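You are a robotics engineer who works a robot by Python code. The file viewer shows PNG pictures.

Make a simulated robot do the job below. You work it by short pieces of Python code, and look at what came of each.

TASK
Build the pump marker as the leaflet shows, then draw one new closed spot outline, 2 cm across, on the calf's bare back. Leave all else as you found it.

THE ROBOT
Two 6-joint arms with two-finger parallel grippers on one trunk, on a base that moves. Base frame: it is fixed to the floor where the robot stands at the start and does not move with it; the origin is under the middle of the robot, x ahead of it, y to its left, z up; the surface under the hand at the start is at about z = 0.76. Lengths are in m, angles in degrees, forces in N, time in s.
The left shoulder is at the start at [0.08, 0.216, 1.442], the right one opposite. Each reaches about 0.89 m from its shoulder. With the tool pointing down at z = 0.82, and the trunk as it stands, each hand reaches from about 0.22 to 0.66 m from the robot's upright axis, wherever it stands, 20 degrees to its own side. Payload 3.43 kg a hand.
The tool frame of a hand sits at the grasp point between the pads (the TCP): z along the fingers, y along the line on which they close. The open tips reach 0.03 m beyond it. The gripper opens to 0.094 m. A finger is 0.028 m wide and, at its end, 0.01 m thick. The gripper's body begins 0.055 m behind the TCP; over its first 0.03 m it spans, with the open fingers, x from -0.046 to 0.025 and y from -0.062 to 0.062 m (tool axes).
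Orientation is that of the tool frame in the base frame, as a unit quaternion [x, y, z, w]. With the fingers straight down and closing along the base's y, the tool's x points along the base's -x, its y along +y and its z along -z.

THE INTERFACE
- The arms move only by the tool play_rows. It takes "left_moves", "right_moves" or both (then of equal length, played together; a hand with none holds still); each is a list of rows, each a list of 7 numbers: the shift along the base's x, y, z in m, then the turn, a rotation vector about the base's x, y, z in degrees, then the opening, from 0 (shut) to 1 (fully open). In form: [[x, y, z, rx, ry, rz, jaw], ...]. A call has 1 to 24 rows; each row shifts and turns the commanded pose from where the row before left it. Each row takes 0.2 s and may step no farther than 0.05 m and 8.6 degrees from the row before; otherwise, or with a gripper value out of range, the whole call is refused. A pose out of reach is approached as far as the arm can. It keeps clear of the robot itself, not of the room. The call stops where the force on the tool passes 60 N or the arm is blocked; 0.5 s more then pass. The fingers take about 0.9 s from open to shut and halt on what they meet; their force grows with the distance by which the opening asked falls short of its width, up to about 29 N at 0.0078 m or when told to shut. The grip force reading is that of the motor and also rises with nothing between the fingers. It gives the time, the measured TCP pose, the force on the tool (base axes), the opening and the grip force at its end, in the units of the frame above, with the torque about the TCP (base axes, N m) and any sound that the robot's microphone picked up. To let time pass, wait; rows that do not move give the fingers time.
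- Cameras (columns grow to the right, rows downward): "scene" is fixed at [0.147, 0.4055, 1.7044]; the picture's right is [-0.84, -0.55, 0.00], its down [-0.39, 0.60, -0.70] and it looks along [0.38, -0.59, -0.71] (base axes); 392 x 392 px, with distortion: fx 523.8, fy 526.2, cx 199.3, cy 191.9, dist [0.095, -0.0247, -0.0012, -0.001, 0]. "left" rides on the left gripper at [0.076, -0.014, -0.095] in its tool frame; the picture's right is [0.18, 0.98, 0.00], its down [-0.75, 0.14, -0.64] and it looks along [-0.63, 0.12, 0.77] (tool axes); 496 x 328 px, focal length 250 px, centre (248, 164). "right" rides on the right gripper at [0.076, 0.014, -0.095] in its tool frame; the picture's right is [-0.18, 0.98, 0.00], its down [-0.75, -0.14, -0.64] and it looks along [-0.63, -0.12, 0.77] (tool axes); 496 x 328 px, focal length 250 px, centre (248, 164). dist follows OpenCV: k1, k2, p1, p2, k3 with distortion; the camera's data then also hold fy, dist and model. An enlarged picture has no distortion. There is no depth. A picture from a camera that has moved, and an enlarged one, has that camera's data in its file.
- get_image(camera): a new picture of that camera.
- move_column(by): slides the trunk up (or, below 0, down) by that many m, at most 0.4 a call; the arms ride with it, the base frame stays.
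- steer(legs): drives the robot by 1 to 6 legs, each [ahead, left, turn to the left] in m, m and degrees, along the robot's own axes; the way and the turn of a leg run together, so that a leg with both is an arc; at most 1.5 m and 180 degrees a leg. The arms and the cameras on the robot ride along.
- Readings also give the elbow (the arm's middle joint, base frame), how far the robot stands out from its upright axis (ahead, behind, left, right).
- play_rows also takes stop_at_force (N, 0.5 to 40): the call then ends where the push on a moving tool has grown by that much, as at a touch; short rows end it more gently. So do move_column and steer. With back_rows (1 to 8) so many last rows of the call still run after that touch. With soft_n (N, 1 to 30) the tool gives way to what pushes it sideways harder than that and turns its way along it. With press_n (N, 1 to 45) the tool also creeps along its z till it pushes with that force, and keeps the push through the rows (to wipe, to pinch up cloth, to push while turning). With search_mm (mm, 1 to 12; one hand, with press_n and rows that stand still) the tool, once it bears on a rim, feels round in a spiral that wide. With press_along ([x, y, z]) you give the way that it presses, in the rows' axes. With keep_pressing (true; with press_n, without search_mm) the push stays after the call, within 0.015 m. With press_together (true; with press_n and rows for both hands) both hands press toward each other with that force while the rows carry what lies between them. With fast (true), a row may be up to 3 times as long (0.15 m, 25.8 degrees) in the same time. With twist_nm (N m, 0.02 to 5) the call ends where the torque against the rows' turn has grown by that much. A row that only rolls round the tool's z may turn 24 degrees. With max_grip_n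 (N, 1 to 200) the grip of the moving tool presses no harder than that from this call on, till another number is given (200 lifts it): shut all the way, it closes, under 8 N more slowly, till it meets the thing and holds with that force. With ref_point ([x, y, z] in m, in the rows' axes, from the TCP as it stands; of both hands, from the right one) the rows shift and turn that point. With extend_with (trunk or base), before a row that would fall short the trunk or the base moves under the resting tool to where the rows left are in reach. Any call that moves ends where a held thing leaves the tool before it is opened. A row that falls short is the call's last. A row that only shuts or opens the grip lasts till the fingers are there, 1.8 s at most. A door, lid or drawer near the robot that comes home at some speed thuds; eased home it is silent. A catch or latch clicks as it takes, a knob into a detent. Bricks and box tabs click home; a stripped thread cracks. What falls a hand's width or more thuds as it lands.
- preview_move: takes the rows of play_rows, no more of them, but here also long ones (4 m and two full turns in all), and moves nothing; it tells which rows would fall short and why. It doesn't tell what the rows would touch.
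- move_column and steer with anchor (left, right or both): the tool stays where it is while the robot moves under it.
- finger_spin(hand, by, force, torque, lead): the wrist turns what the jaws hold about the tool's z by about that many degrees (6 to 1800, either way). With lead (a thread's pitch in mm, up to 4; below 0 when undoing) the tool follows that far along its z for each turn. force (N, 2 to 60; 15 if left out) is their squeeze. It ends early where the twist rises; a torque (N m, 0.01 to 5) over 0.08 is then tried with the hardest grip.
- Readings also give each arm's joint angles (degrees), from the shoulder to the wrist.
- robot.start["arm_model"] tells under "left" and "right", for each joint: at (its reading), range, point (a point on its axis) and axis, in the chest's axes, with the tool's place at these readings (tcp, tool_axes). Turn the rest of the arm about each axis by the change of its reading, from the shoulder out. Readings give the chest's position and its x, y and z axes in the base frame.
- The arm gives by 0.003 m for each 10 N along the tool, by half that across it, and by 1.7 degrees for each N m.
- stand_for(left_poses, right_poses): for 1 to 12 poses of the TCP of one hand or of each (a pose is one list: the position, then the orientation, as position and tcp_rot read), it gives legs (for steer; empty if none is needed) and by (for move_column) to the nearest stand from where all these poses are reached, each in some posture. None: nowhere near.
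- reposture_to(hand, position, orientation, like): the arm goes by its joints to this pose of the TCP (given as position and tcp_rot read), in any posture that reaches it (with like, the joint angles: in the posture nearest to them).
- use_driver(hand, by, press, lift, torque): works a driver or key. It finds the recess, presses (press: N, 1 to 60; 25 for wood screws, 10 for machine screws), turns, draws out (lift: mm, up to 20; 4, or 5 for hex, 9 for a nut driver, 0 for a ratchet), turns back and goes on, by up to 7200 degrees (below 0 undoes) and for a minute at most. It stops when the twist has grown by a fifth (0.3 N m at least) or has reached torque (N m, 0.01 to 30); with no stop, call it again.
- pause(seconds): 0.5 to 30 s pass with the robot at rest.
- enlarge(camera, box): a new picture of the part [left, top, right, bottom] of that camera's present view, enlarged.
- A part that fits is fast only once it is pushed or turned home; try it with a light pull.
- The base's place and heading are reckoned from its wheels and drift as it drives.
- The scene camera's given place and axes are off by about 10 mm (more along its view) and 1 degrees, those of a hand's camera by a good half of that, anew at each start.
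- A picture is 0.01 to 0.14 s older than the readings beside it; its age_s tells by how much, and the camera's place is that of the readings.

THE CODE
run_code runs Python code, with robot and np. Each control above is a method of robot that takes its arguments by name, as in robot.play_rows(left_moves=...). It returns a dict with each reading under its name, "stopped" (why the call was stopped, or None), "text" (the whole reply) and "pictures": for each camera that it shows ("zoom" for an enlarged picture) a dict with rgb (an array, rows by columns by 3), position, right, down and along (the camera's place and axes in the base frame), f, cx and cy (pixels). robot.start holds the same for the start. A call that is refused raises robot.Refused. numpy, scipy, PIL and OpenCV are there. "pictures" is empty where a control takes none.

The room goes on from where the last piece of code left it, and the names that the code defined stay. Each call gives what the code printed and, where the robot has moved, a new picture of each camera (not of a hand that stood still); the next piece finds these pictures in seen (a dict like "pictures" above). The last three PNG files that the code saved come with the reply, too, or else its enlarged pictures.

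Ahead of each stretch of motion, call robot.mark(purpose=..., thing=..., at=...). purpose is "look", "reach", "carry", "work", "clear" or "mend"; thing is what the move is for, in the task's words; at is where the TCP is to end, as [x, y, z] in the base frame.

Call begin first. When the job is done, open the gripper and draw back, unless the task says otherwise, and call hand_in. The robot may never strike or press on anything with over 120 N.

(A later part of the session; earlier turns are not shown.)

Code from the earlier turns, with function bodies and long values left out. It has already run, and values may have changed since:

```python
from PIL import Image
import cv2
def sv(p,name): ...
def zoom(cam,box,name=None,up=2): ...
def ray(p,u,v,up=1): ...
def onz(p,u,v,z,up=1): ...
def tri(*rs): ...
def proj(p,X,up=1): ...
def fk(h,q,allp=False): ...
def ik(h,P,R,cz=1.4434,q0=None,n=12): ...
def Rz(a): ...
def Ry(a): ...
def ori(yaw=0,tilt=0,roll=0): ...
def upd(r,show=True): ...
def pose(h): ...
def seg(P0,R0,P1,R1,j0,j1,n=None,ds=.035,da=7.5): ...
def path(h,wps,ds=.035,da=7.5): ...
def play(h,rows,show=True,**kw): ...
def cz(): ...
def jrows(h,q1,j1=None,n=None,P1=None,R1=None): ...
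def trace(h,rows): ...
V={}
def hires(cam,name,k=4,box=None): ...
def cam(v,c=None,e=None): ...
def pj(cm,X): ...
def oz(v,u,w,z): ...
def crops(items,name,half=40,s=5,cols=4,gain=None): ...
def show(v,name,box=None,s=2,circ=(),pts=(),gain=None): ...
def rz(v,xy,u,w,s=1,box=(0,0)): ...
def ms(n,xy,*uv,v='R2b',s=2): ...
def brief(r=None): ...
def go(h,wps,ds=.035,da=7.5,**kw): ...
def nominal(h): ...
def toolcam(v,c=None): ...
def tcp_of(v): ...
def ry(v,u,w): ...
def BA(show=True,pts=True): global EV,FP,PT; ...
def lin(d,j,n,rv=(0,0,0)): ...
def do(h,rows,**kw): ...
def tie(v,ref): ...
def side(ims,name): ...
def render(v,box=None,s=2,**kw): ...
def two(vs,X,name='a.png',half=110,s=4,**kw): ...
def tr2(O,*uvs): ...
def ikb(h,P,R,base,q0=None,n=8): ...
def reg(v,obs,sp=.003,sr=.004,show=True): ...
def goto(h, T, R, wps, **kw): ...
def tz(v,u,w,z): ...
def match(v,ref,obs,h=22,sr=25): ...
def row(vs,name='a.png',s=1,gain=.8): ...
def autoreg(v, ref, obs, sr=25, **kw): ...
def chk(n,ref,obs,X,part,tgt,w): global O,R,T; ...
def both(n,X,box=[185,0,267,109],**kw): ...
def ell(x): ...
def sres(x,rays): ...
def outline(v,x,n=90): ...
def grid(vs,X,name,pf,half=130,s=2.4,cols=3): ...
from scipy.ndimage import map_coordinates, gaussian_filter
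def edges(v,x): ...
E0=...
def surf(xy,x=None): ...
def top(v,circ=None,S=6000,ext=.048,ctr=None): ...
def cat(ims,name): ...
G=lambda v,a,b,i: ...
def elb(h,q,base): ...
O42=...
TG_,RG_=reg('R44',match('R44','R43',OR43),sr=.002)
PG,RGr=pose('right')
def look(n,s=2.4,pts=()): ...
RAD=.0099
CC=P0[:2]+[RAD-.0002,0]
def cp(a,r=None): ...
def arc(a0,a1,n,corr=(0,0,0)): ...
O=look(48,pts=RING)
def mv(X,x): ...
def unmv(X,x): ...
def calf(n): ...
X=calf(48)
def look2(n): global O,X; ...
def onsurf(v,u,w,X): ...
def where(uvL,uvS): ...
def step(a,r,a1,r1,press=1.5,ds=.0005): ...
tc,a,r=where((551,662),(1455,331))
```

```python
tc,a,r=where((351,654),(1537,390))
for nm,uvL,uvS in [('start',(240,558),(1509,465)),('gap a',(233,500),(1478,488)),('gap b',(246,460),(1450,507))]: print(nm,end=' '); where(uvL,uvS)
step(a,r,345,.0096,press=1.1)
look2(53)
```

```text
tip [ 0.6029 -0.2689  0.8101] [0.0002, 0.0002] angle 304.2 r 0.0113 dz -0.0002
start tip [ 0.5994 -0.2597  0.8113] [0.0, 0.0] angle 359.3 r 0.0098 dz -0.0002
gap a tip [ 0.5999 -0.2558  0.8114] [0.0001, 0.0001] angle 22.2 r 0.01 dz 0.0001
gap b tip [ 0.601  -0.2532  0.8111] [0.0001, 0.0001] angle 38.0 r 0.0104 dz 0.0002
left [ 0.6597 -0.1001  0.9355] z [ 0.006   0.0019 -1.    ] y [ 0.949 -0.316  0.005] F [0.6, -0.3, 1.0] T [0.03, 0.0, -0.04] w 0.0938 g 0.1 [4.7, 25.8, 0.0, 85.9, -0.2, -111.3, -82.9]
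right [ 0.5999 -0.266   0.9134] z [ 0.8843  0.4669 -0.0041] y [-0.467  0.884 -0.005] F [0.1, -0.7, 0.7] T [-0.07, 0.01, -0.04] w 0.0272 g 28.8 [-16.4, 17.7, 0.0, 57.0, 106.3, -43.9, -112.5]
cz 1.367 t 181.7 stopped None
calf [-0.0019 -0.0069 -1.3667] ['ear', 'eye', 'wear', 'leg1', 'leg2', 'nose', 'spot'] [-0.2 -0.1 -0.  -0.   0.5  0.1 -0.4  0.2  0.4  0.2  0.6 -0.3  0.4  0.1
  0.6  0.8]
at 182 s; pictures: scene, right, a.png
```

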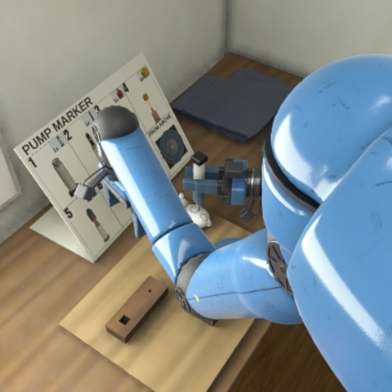

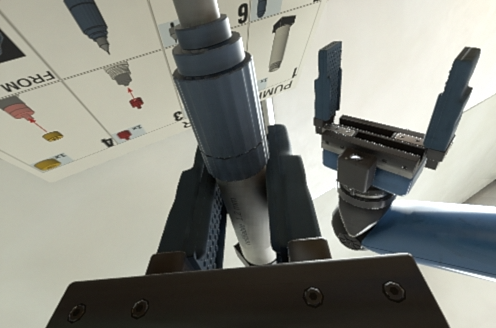

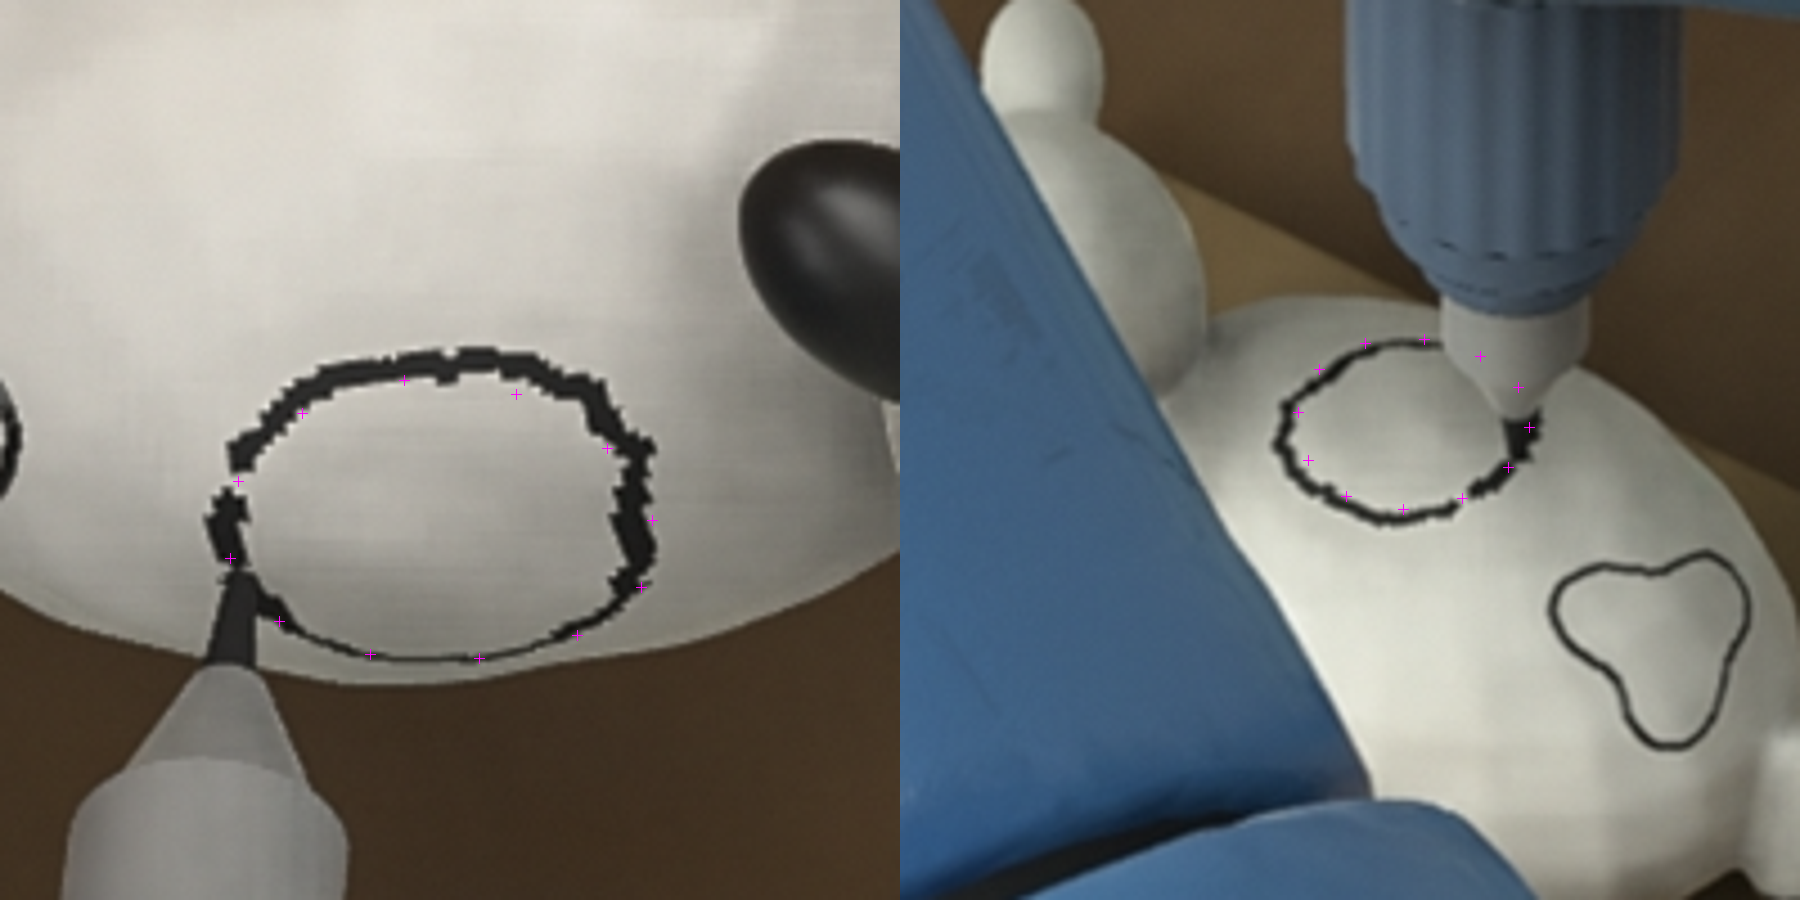

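```python
tc,a,r=where((240,577),(1517,452))
step(a,r,378,.0099,press=1.3)
look2(54)
```

```text
tip [ 0.5995 -0.2611  0.8116] [0.0002, 0.0002] angle 351.2 r 0.0098 dz 0.0001
left [ 0.6599 -0.1001  0.9353] z [ 0.006   0.0019 -1.    ] y [ 0.949 -0.316  0.005] F [-0.3, -0.3, 0.6] T [0.02, -0.01, 0.01] w 0.0938 g 0.0 [4.7, 25.8, 0.0, 85.9, -0.2, -111.4, -82.9]
right [ 0.6012 -0.2631  0.9132] z [ 0.8838  0.4679 -0.0024] y [-0.468  0.884 -0.004] F [0.3, 0.5, -0.4] T [-0.04, -0.03, 0.01] w 0.0272 g 29.0 [-17.0, 17.6, 0.0, 57.0, 106.8, -43.4, -112.8]
cz 1.3669 t 184.1 stopped None
calf [-0.0019 -0.0069 -1.3619] ['ear', 'eye', 'wear', 'leg1', 'leg2', 'nose', 'spot'] [ 0.1 -0.   0.2 -0.1  0.4  0.  -0.2  0.5  0.4  0.4  0.2 -0.6 -0.1 -0.
  0.4  0.7]
at 184 s; pictures: scene, right, a.png
```

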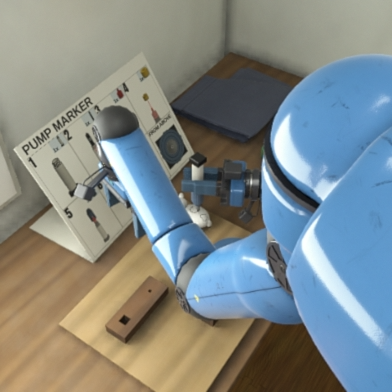

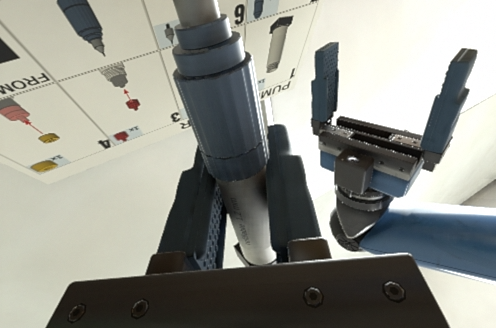

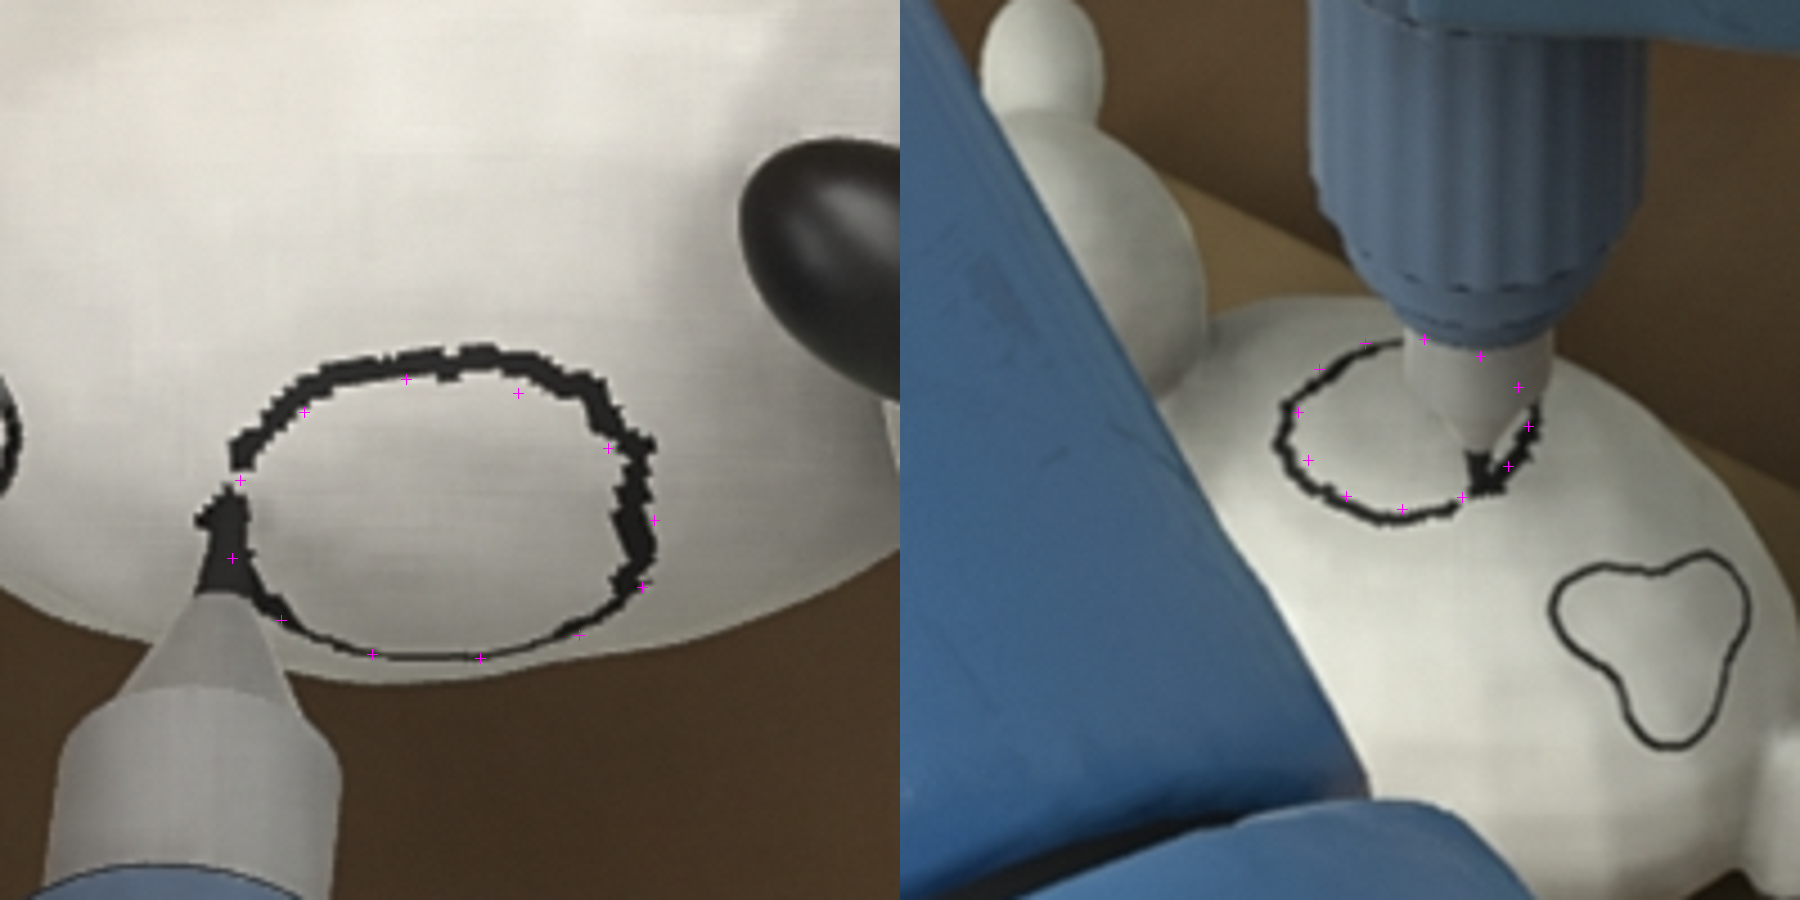

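```python
tc,a,r=where((232,504),(1479,485))
step(a,r,45,.0104,press=1.6,ds=.0004)
robot.mark(purpose='clear',thing="spot outline on the calf's back",at=[float(v) for v in pose('right')[0]+[0,0,.028]])
do('right',lin([0,0,.028],0,2))
look(55); X=calf(55); O=two(['L55b','S55'],mv(surf(CC),X),half=90,s=5)
def topc(v,X,S=22000,ext=.016):
    n=int(2*ext*S); g=np.stack(np.meshgrid(CC[0]-ext+(np.arange(n)+.5)/S,CC[1]+ext-(np.arange(n)+.5)/S),-1)
    uv=(pj(cam(v,e=EV.get(v)),mv(surf(g),X))-.5).astype(np.float32); return Image.fromarray(cv2.remap(V[v]['rgb'],uv[...,0],uv[...,1],cv2.INTER_CUBIC))
cat([topc('L55b',X),topc('S55',X)],'b.png')
def radii(v,X):
    g=cv2.cvtColor(V[v]['rgb'],cv2.COLOR_RGB2GRAY).astype(float); out=[]; rr=np.arange(.007,.0125,.0001)
    for a in range(0,360,3):
        uv=pj(cam(v,e=EV[v]),mv(np.array([cp(a,r) for r in rr]),X))-.5; p=map_coordinates(g,uv[:,::-1].T,order=1); w=np.clip(p[:5].mean()*.75-p,0,None); out.append(((w@rr)/max(w.sum(),1e-9),p.min()/p[:5].mean()))
    return np.array(out)
for v in ('L55b','S55'):
    q=radii(v,X); D=(q[:60,0]+q[60:,0])*1e3; print(v,'diameter mm min/mean/max',D.min().round(1),D.mean().round(1),D.max().round(1),'palest',q[:,1].max().round(2),q[:,1].argmax()*3)
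```

```text
tip [ 0.6    -0.2562  0.8115] [0.0002, 0.0002] angle 20.2 r 0.0098 dz 0.0001
left [ 0.6598 -0.1001  0.9354] z [ 0.006   0.0019 -1.    ] y [ 0.949 -0.316  0.005] F [-0.5, 0.3, -0.1] T [0.02, -0.01, 0.01] w 0.0938 g 0.0 [4.7, 25.8, 0.0, 85.9, -0.2, -111.3, -82.9]
right [ 0.6013 -0.2573  0.9112] z [ 0.8838  0.4679 -0.0017] y [-0.468  0.884 -0.001] F [-1.4, 1.0, 2.8] T [0.01, 0.06, 0.04] w 0.0272 g 29.0 [-17.6, 17.8, 0.0, 56.5, 107.3, -43.0, -113.3]
cz 1.367 t 186.5 stopped None
left [ 0.6597 -0.1     0.9355] z [ 0.006   0.0019 -1.    ] y [ 0.949 -0.316  0.005] F [-0.6, -0.3, -1.2] T [-0.03, 0.0, -0.02] w 0.0938 g 0.0 [4.7, 25.8, 0.0, 85.9, -0.2, -111.4, -82.9]
right [ 0.6022 -0.2573  0.9397] z [ 0.8832  0.4691 -0.0021] y [-0.469  0.883 -0.002] F [0.6, -0.3, -0.4] T [-0.01, -0.02, 0.03] w 0.0272 g 29.4 [-17.6, 15.8, 0.0, 64.7, 100.7, -41.4, -104.5]
cz 1.3669 t 187.2 stopped None
calf [-0.0019 -0.0069 -1.3649] ['ear', 'eye', 'wear', 'leg1', 'leg2', 'nose', 'spot'] [-0.1 -0.1 -0.2 -0.1  0.4  0.1 -0.3  0.3  0.4  0.1  0.4 -0.2  0.3  0.2
  0.3  0.7]
L55b diameter mm min/mean/max 18.7 20.1 21.4 palest 0.47 261
S55 diameter mm min/mean/max 18.4 20.1 22.0 palest 0.65 255
at 187 s; pictures: scene, right, a.png, b.png
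```

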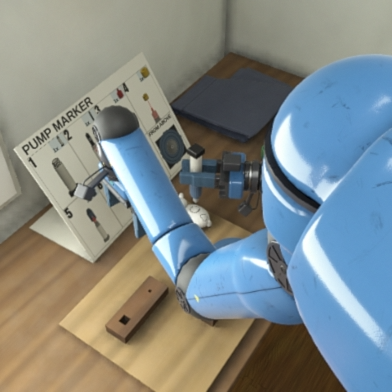

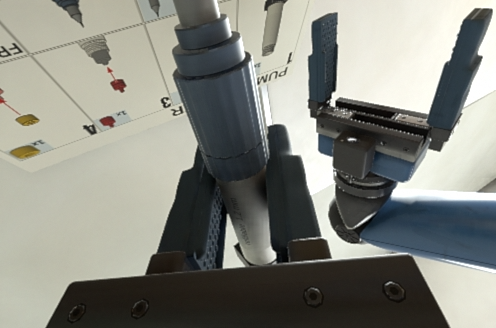

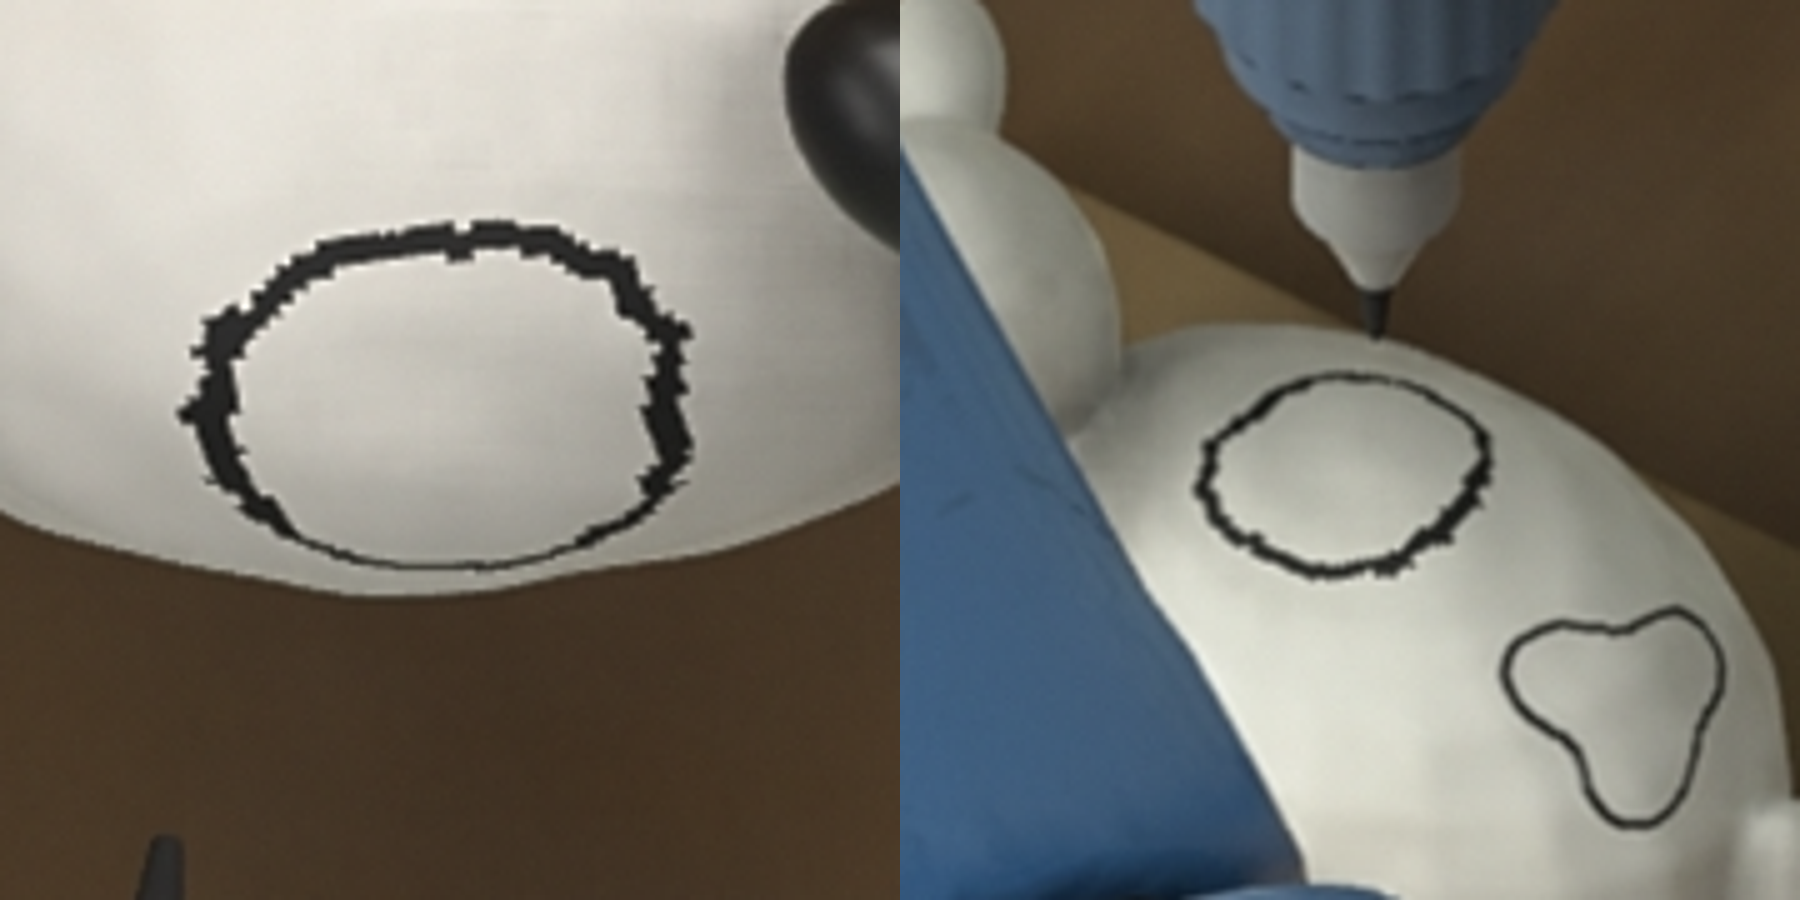

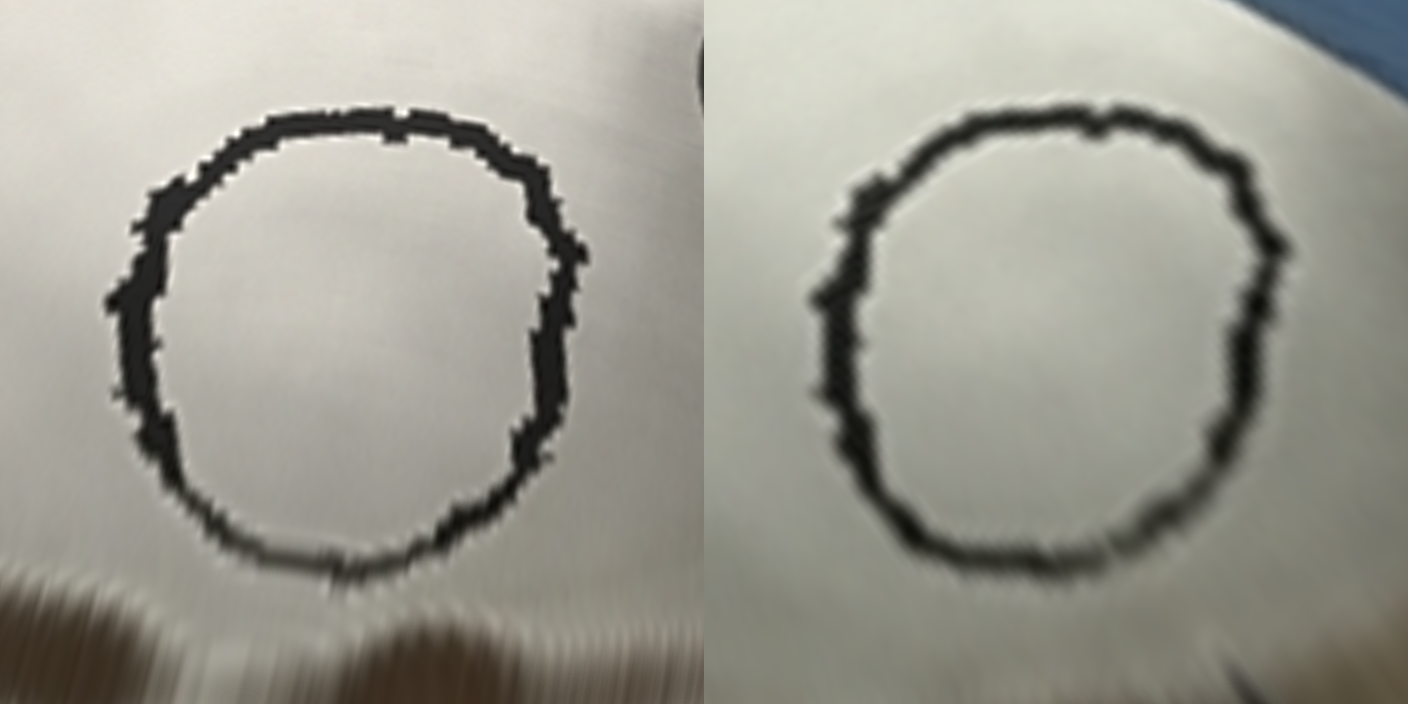

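```python
u,w=pj(cam('L55',e=EV['L55']),mv(cp(265),X))/4
p=zoom('left',[u-10,w-7,u+10,w+6.2],'a.png',up=2)
hires('right','R55')
def gr(v): return cv2.cvtColor(V[v]['rgb'],cv2.COLOR_RGB2GRAY)
cat([render('R44',[600,0,1250,984],1.2,gain=.7),render('R55',[600,0,1250,984],1.2,gain=.7)],'b.png')
```

```text
at 187 s; pictures: a.png, b.png
```

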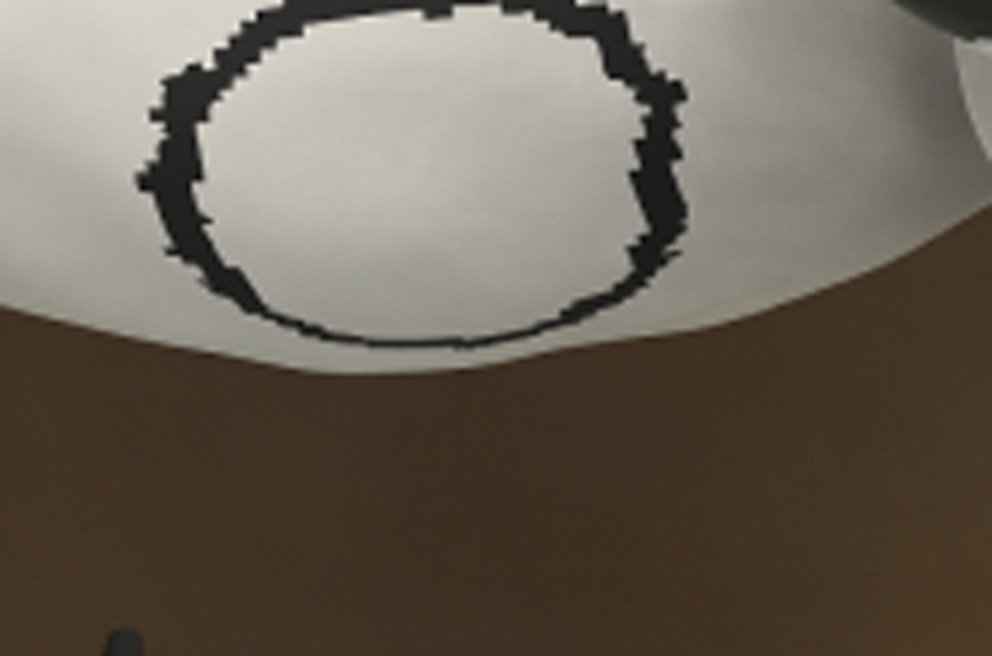

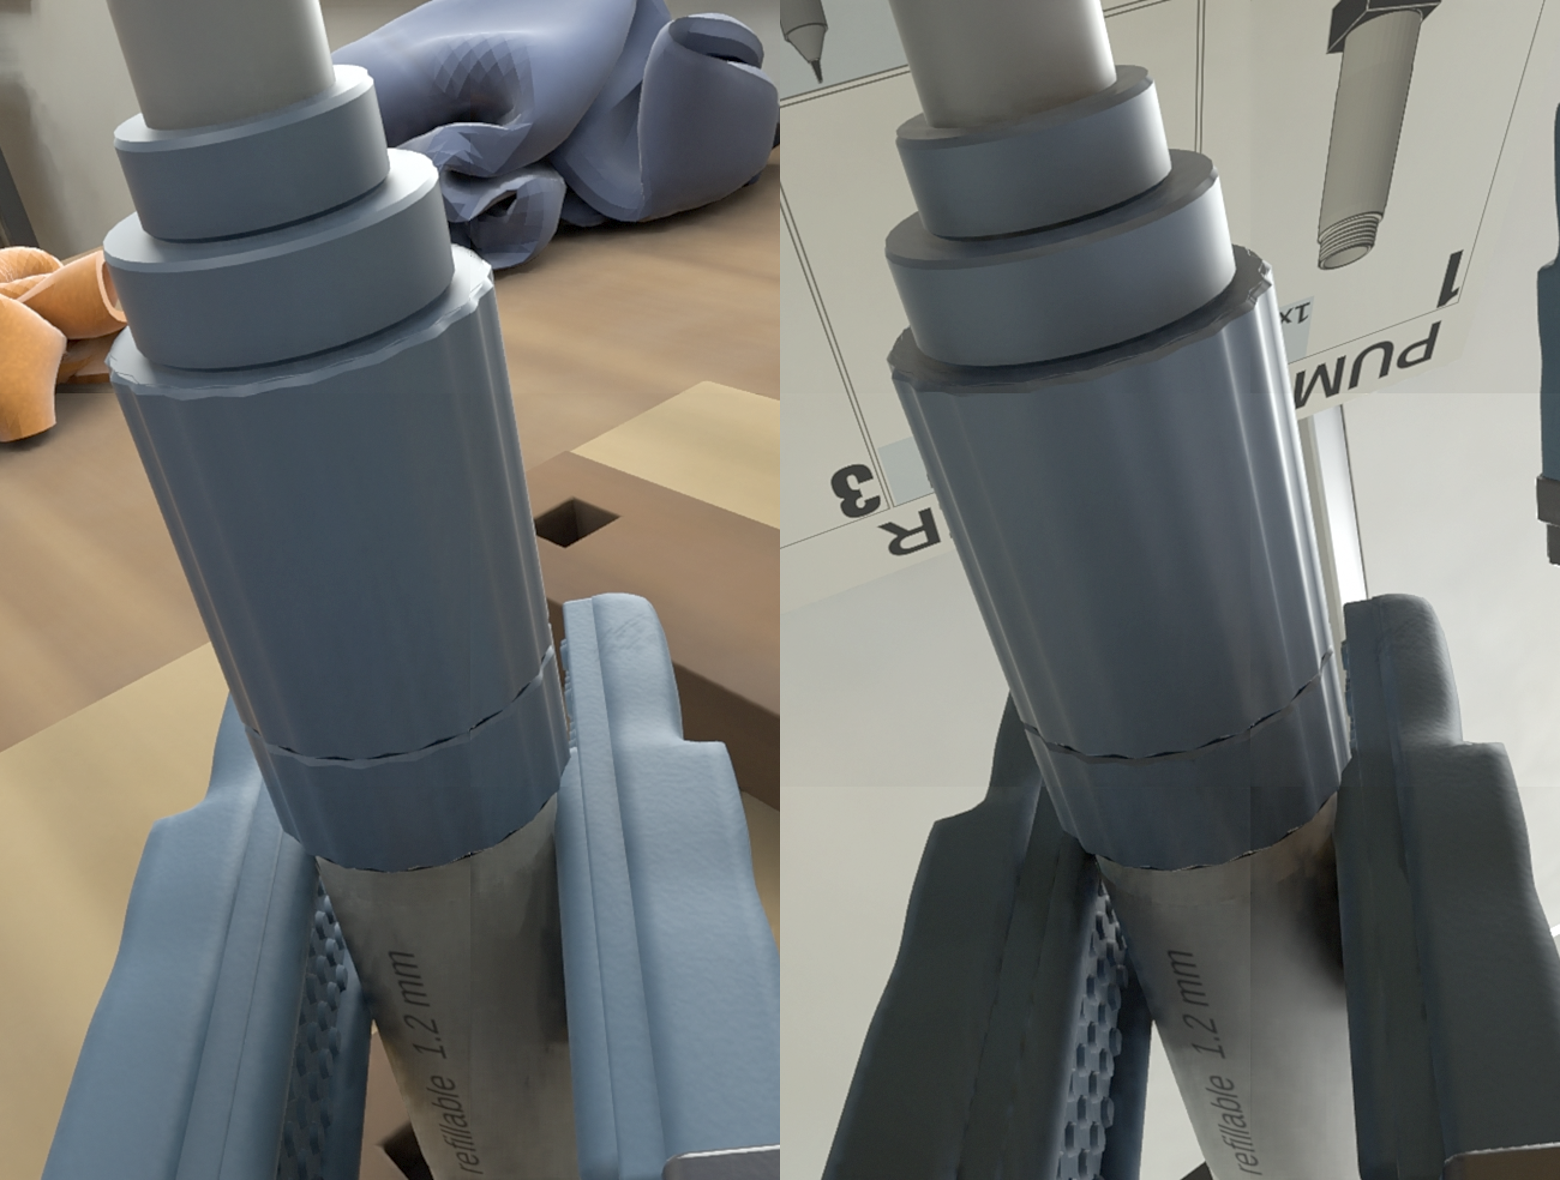

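```python
robot.mark(purpose='carry',thing='pump marker',at=[float(v) for v in PG])
A,Ra=pose('right')
wps=[([.562,-.243,.948],ori(33,90,30)),([.512,-.208,.94],ori(40,90,90)),([.472,-.148,.915],ori(47,90,150)),(PG+[0,-.001,.043],RGr),(PG+[.0003,-.0005,.028],RGr)]
rows=[]
for P1,R1 in wps: rows+=seg(A,Ra,np.array(P1),R1,0,0,None,.035 if P1 is not wps[-1][0] else .008,8.3); A,Ra=np.array(P1),R1
pv=robot.preview_move(right_moves=rows[:24])['text']; print(len(rows),pv); assert 'every row' in pv
do('right',rows)
def sock(n):
    hires('left',f'L{n}'); hires('left',f'L{n}b',k=6,box=[0,25,82,134]); reg(f'L{n}',match(f'L{n}','L42',{k:v for k,v in O42.items() if k!='Gt'}),show=False); tie(f'L{n}b',f'L{n}')
    hires('right',f'R{n}'); hires('right',f'R{n}b',k=6,box=[170,165,335,274])
    cat([render(f'L{n}b',s=1.35,gain=.55),render(f'R{n}b',s=1.35,gain=.55)],'a.png'); sv(V[f'R{n}'],'b.png')
sock(56)
```

```text
26 every row is in reach
left [ 0.6599 -0.1001  0.9353] z [ 0.006   0.0019 -1.    ] y [ 0.949 -0.316  0.005] F [0.3, -0.4, -0.6] T [0.0, 0.01, -0.02] w 0.0938 g 0.0 [4.7, 25.8, 0.0, 85.9, -0.2, -111.3, -82.9]
right [ 0.456  -0.0833  0.8704] z [ 0.6181  0.7861 -0.    ] y [ 0.786 -0.618  0.   ] F [0.0, 1.0, -1.6] T [0.0, 0.02, 0.01] w 0.0272 g 29.2 [-32.3, 2.0, 0.0, 69.2, 105.3, -52.3, 65.9]
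cz 1.367 t 193.2 stopped None
at 193 s; pictures: scene, right, b.png
```

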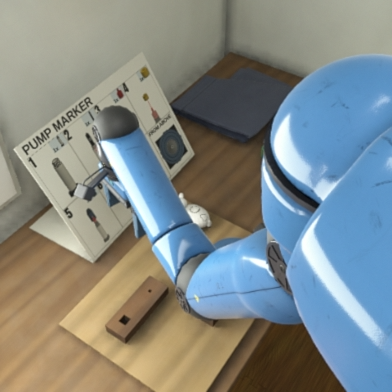

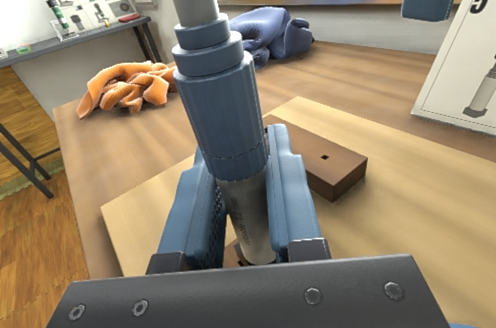

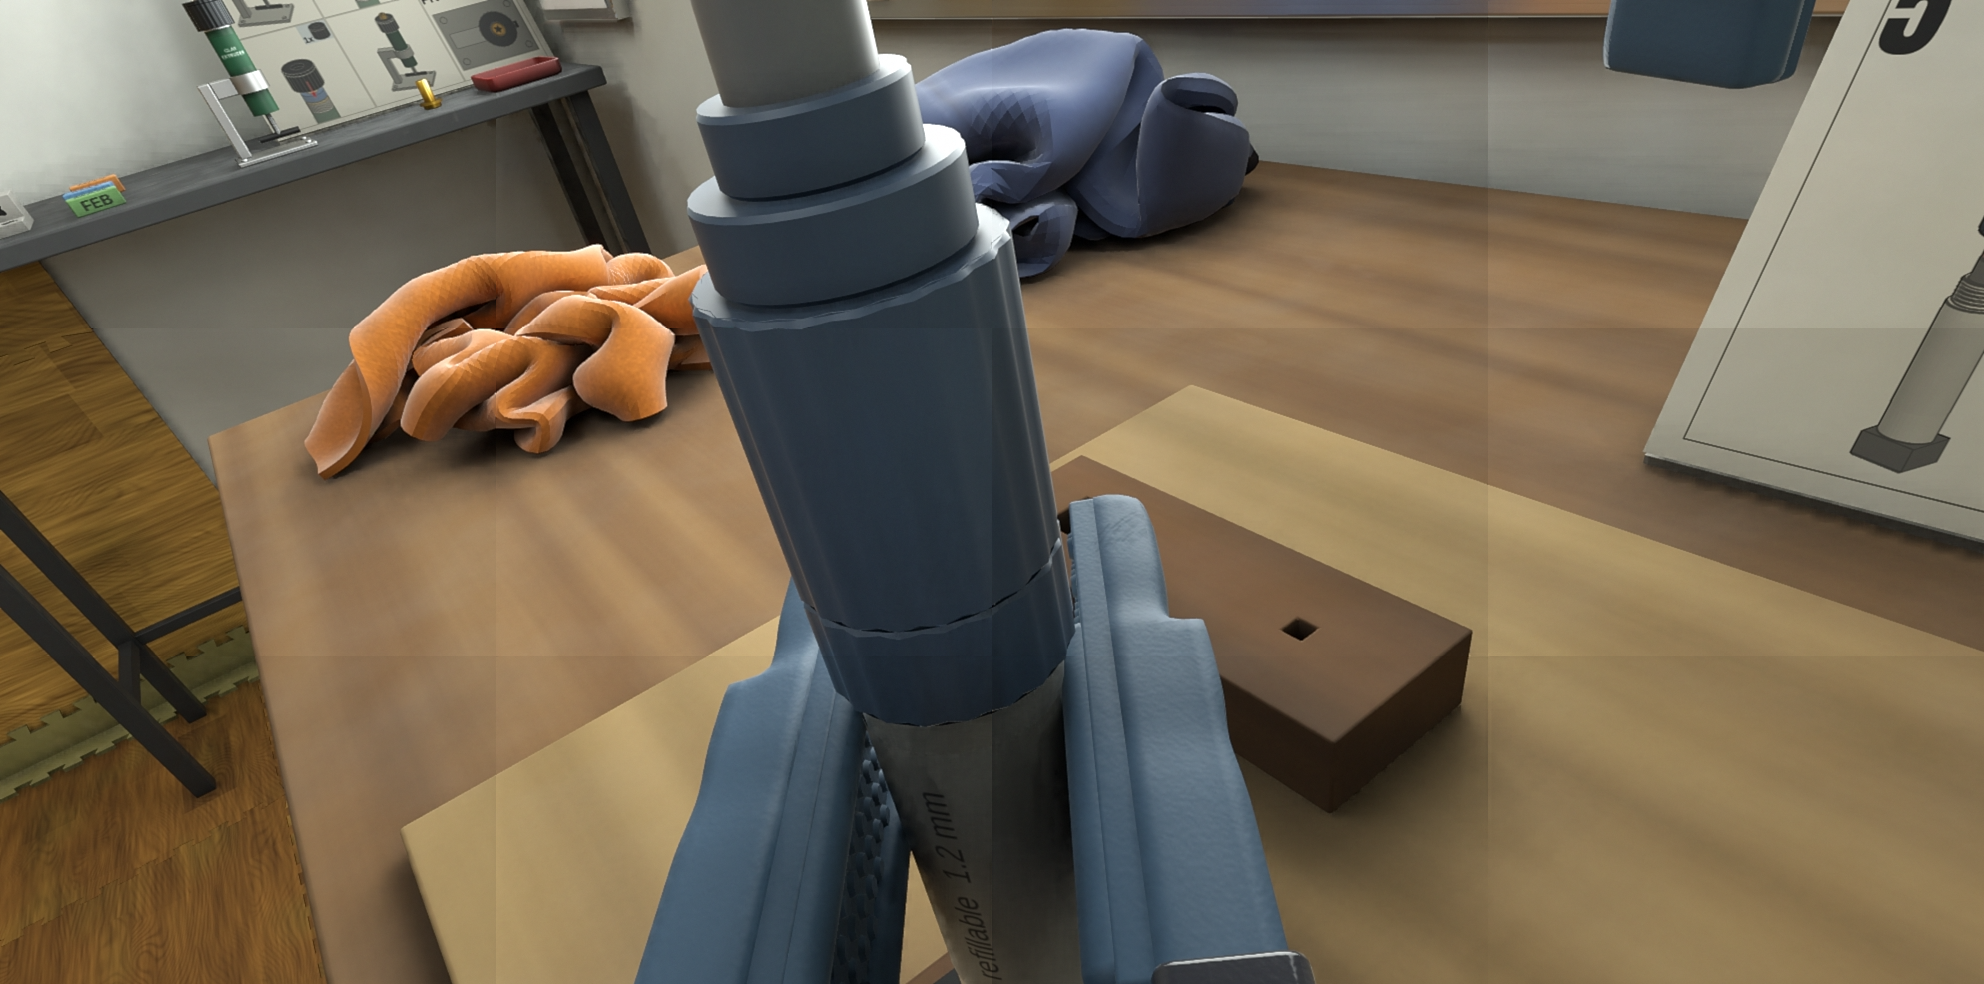

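```python
OR56=dict(Dt=(1472,630),Db=(1461,702),Ct=(1082,455),mFL=(1191,384.5),lfL=(1684,438),At=(1337,744),Ab=(1331,813))
T,R=reg('R56',OR56,sr=.002); print(TG_)
cat([render('L56b',[0,100,400,560],s=2.2,gain=.5),render('R56b',[250,200,650,656],s=2.2,gain=.5)],'c.png')
```

```text
R56 res [ 3.   0.9  0.   0.  -0.4  0.8 -0.6 -0.1  0.6  1.  -1.8 -1.7  0.1 -0.8] 
 tcp [ 0.4542 -0.0841  0.8693] minus reading [-0.0018 -0.0008 -0.0011] rot [0.14 0.04 0.02] z [0.6178 0.7863 0.0014]
[ 0.4514 -0.0853  0.8433]
at 193 s; pictures: c.png
```

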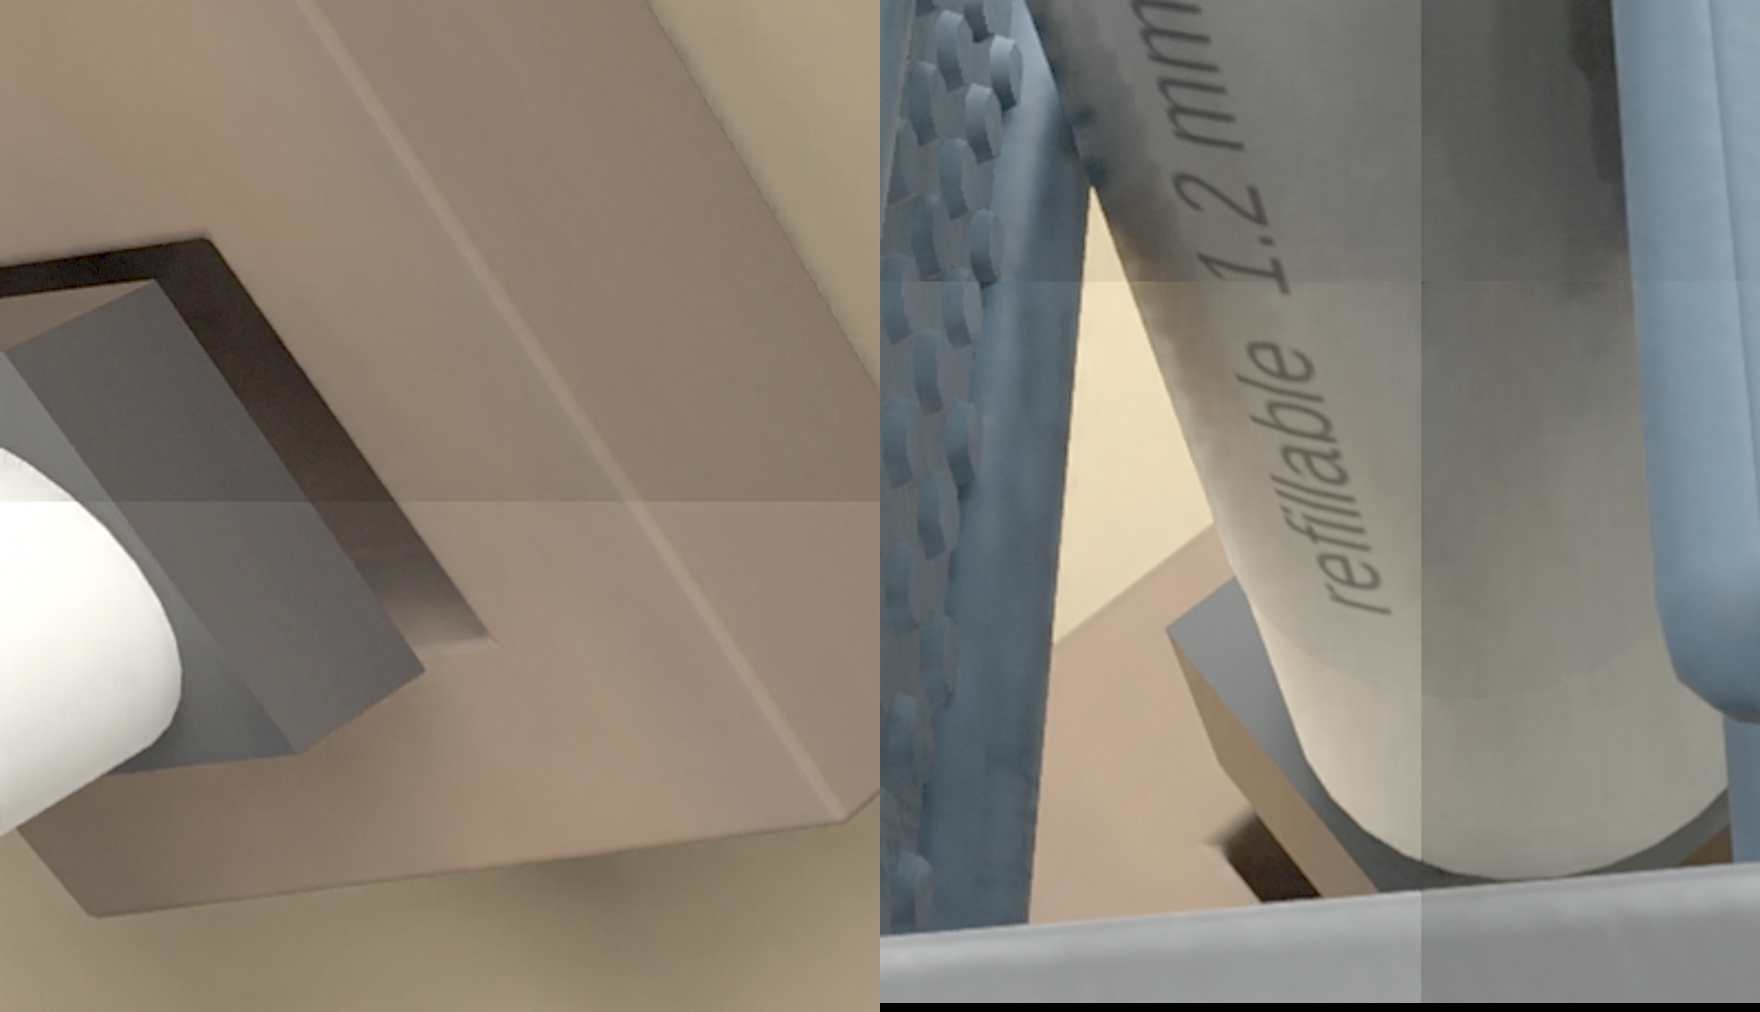

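```python
def pl(n,u,w): return (f'L{n}b',u/2.2,100+w/2.2)
def pr(n,u,w): return (f'R{n}b',250+(u-880)/2.2,200+w/2.2)
def foot(n,h1,h2,h3,f1,f2,f3):
    H=[oz(*pl(n,*h1),.796),oz(*pl(n,*h2),.796),oz(*pr(n,*h3),.796)]; print('hole',H)
    for z in (.798,.799,.80,.801,.802,.803):
        F=[oz(*pl(n,*f1),z),oz(*pl(n,*f2),z),oz(*pr(n,*f3),z)]; print(z,[((f-h)[:2]*1e3).round(1) for f,h in zip(F,H)],np.linalg.norm(F[0]-F[1]).round(4))
foot(56,(207,238),(490,638),(1215,846),(153,279),(427,671),(1222,768))
```

```text
hole [array([ 0.4658, -0.0723,  0.796 ]), array([ 0.4657, -0.0994,  0.796 ]), array([ 0.4407, -0.0713,  0.796 ])]
0.798 [array([-3.4, -1.5]), array([-4.1, -1. ]), array([2.6, 2.2])] 0.0267
0.799 [array([-2.5, -1.3]), array([-3.1, -0.6]), array([2.4, 1.6])] 0.0266
0.8 [array([-1.5, -1.1]), array([-2.2, -0.3]), array([2.2, 1. ])] 0.0264
0.801 [array([-0.6, -0.9]), array([-1.2, -0. ]), array([2. , 0.4])] 0.0263
0.802 [array([ 0.3, -0.7]), array([-0.3,  0.3]), array([ 1.8, -0.3])] 0.0262
0.803 [array([ 1.3, -0.5]), array([0.6, 0.6]), array([ 1.7, -0.9])] 0.0261
at 193 s; pictures: none, as the robot has not moved
```

```python
do('right',lin([-.0008,.0001,-.002],0,1,rv=(0,0,.8))+lin([0,0,-.022],0,7)+lin([0,0,-.006],0,5),stop_at_force=4)
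print('above seat',pose('right')[0][2]-PG[2])
sock(57); import os; os.remove('b.png')
cat([render('L57b',[0,100,400,560],s=2.2,gain=.5),render('R57b',[250,200,650,656],s=2.2,gain=.5)],'c.png')
```

```text
left [ 0.6598 -0.1     0.9353] z [ 0.006   0.0019 -1.    ] y [ 0.949 -0.316  0.005] F [0.1, -0.5, 0.8] T [0.04, 0.05, -0.03] w 0.0938 g 0.0 [4.7, 25.8, 0.0, 85.9, -0.2, -111.3, -82.9]
right [ 0.4553 -0.0831  0.8423] z [0.6076 0.7943 0.0013] y [ 0.794 -0.608  0.001] F [0.5, 0.6, 0.9] T [0.02, -0.04, 0.01] w 0.0272 g 28.6 [-31.9, 4.9, 0.0, 60.2, 108.9, -55.2, 59.1]
cz 1.3669 t 196.5 stopped stopped in row 13 (right hand): the force on the tool changed by as much as was asked; the commanded pose now lies on the row's line, as far along as the tool got
  > stopped in row 13 (right hand): the force on the tool changed by as much as was asked; the commanded pose now lies on the row's line, as far along as the tool got
above seat -0.00019999999999997797
at 197 s; pictures: scene, right, c.png
```

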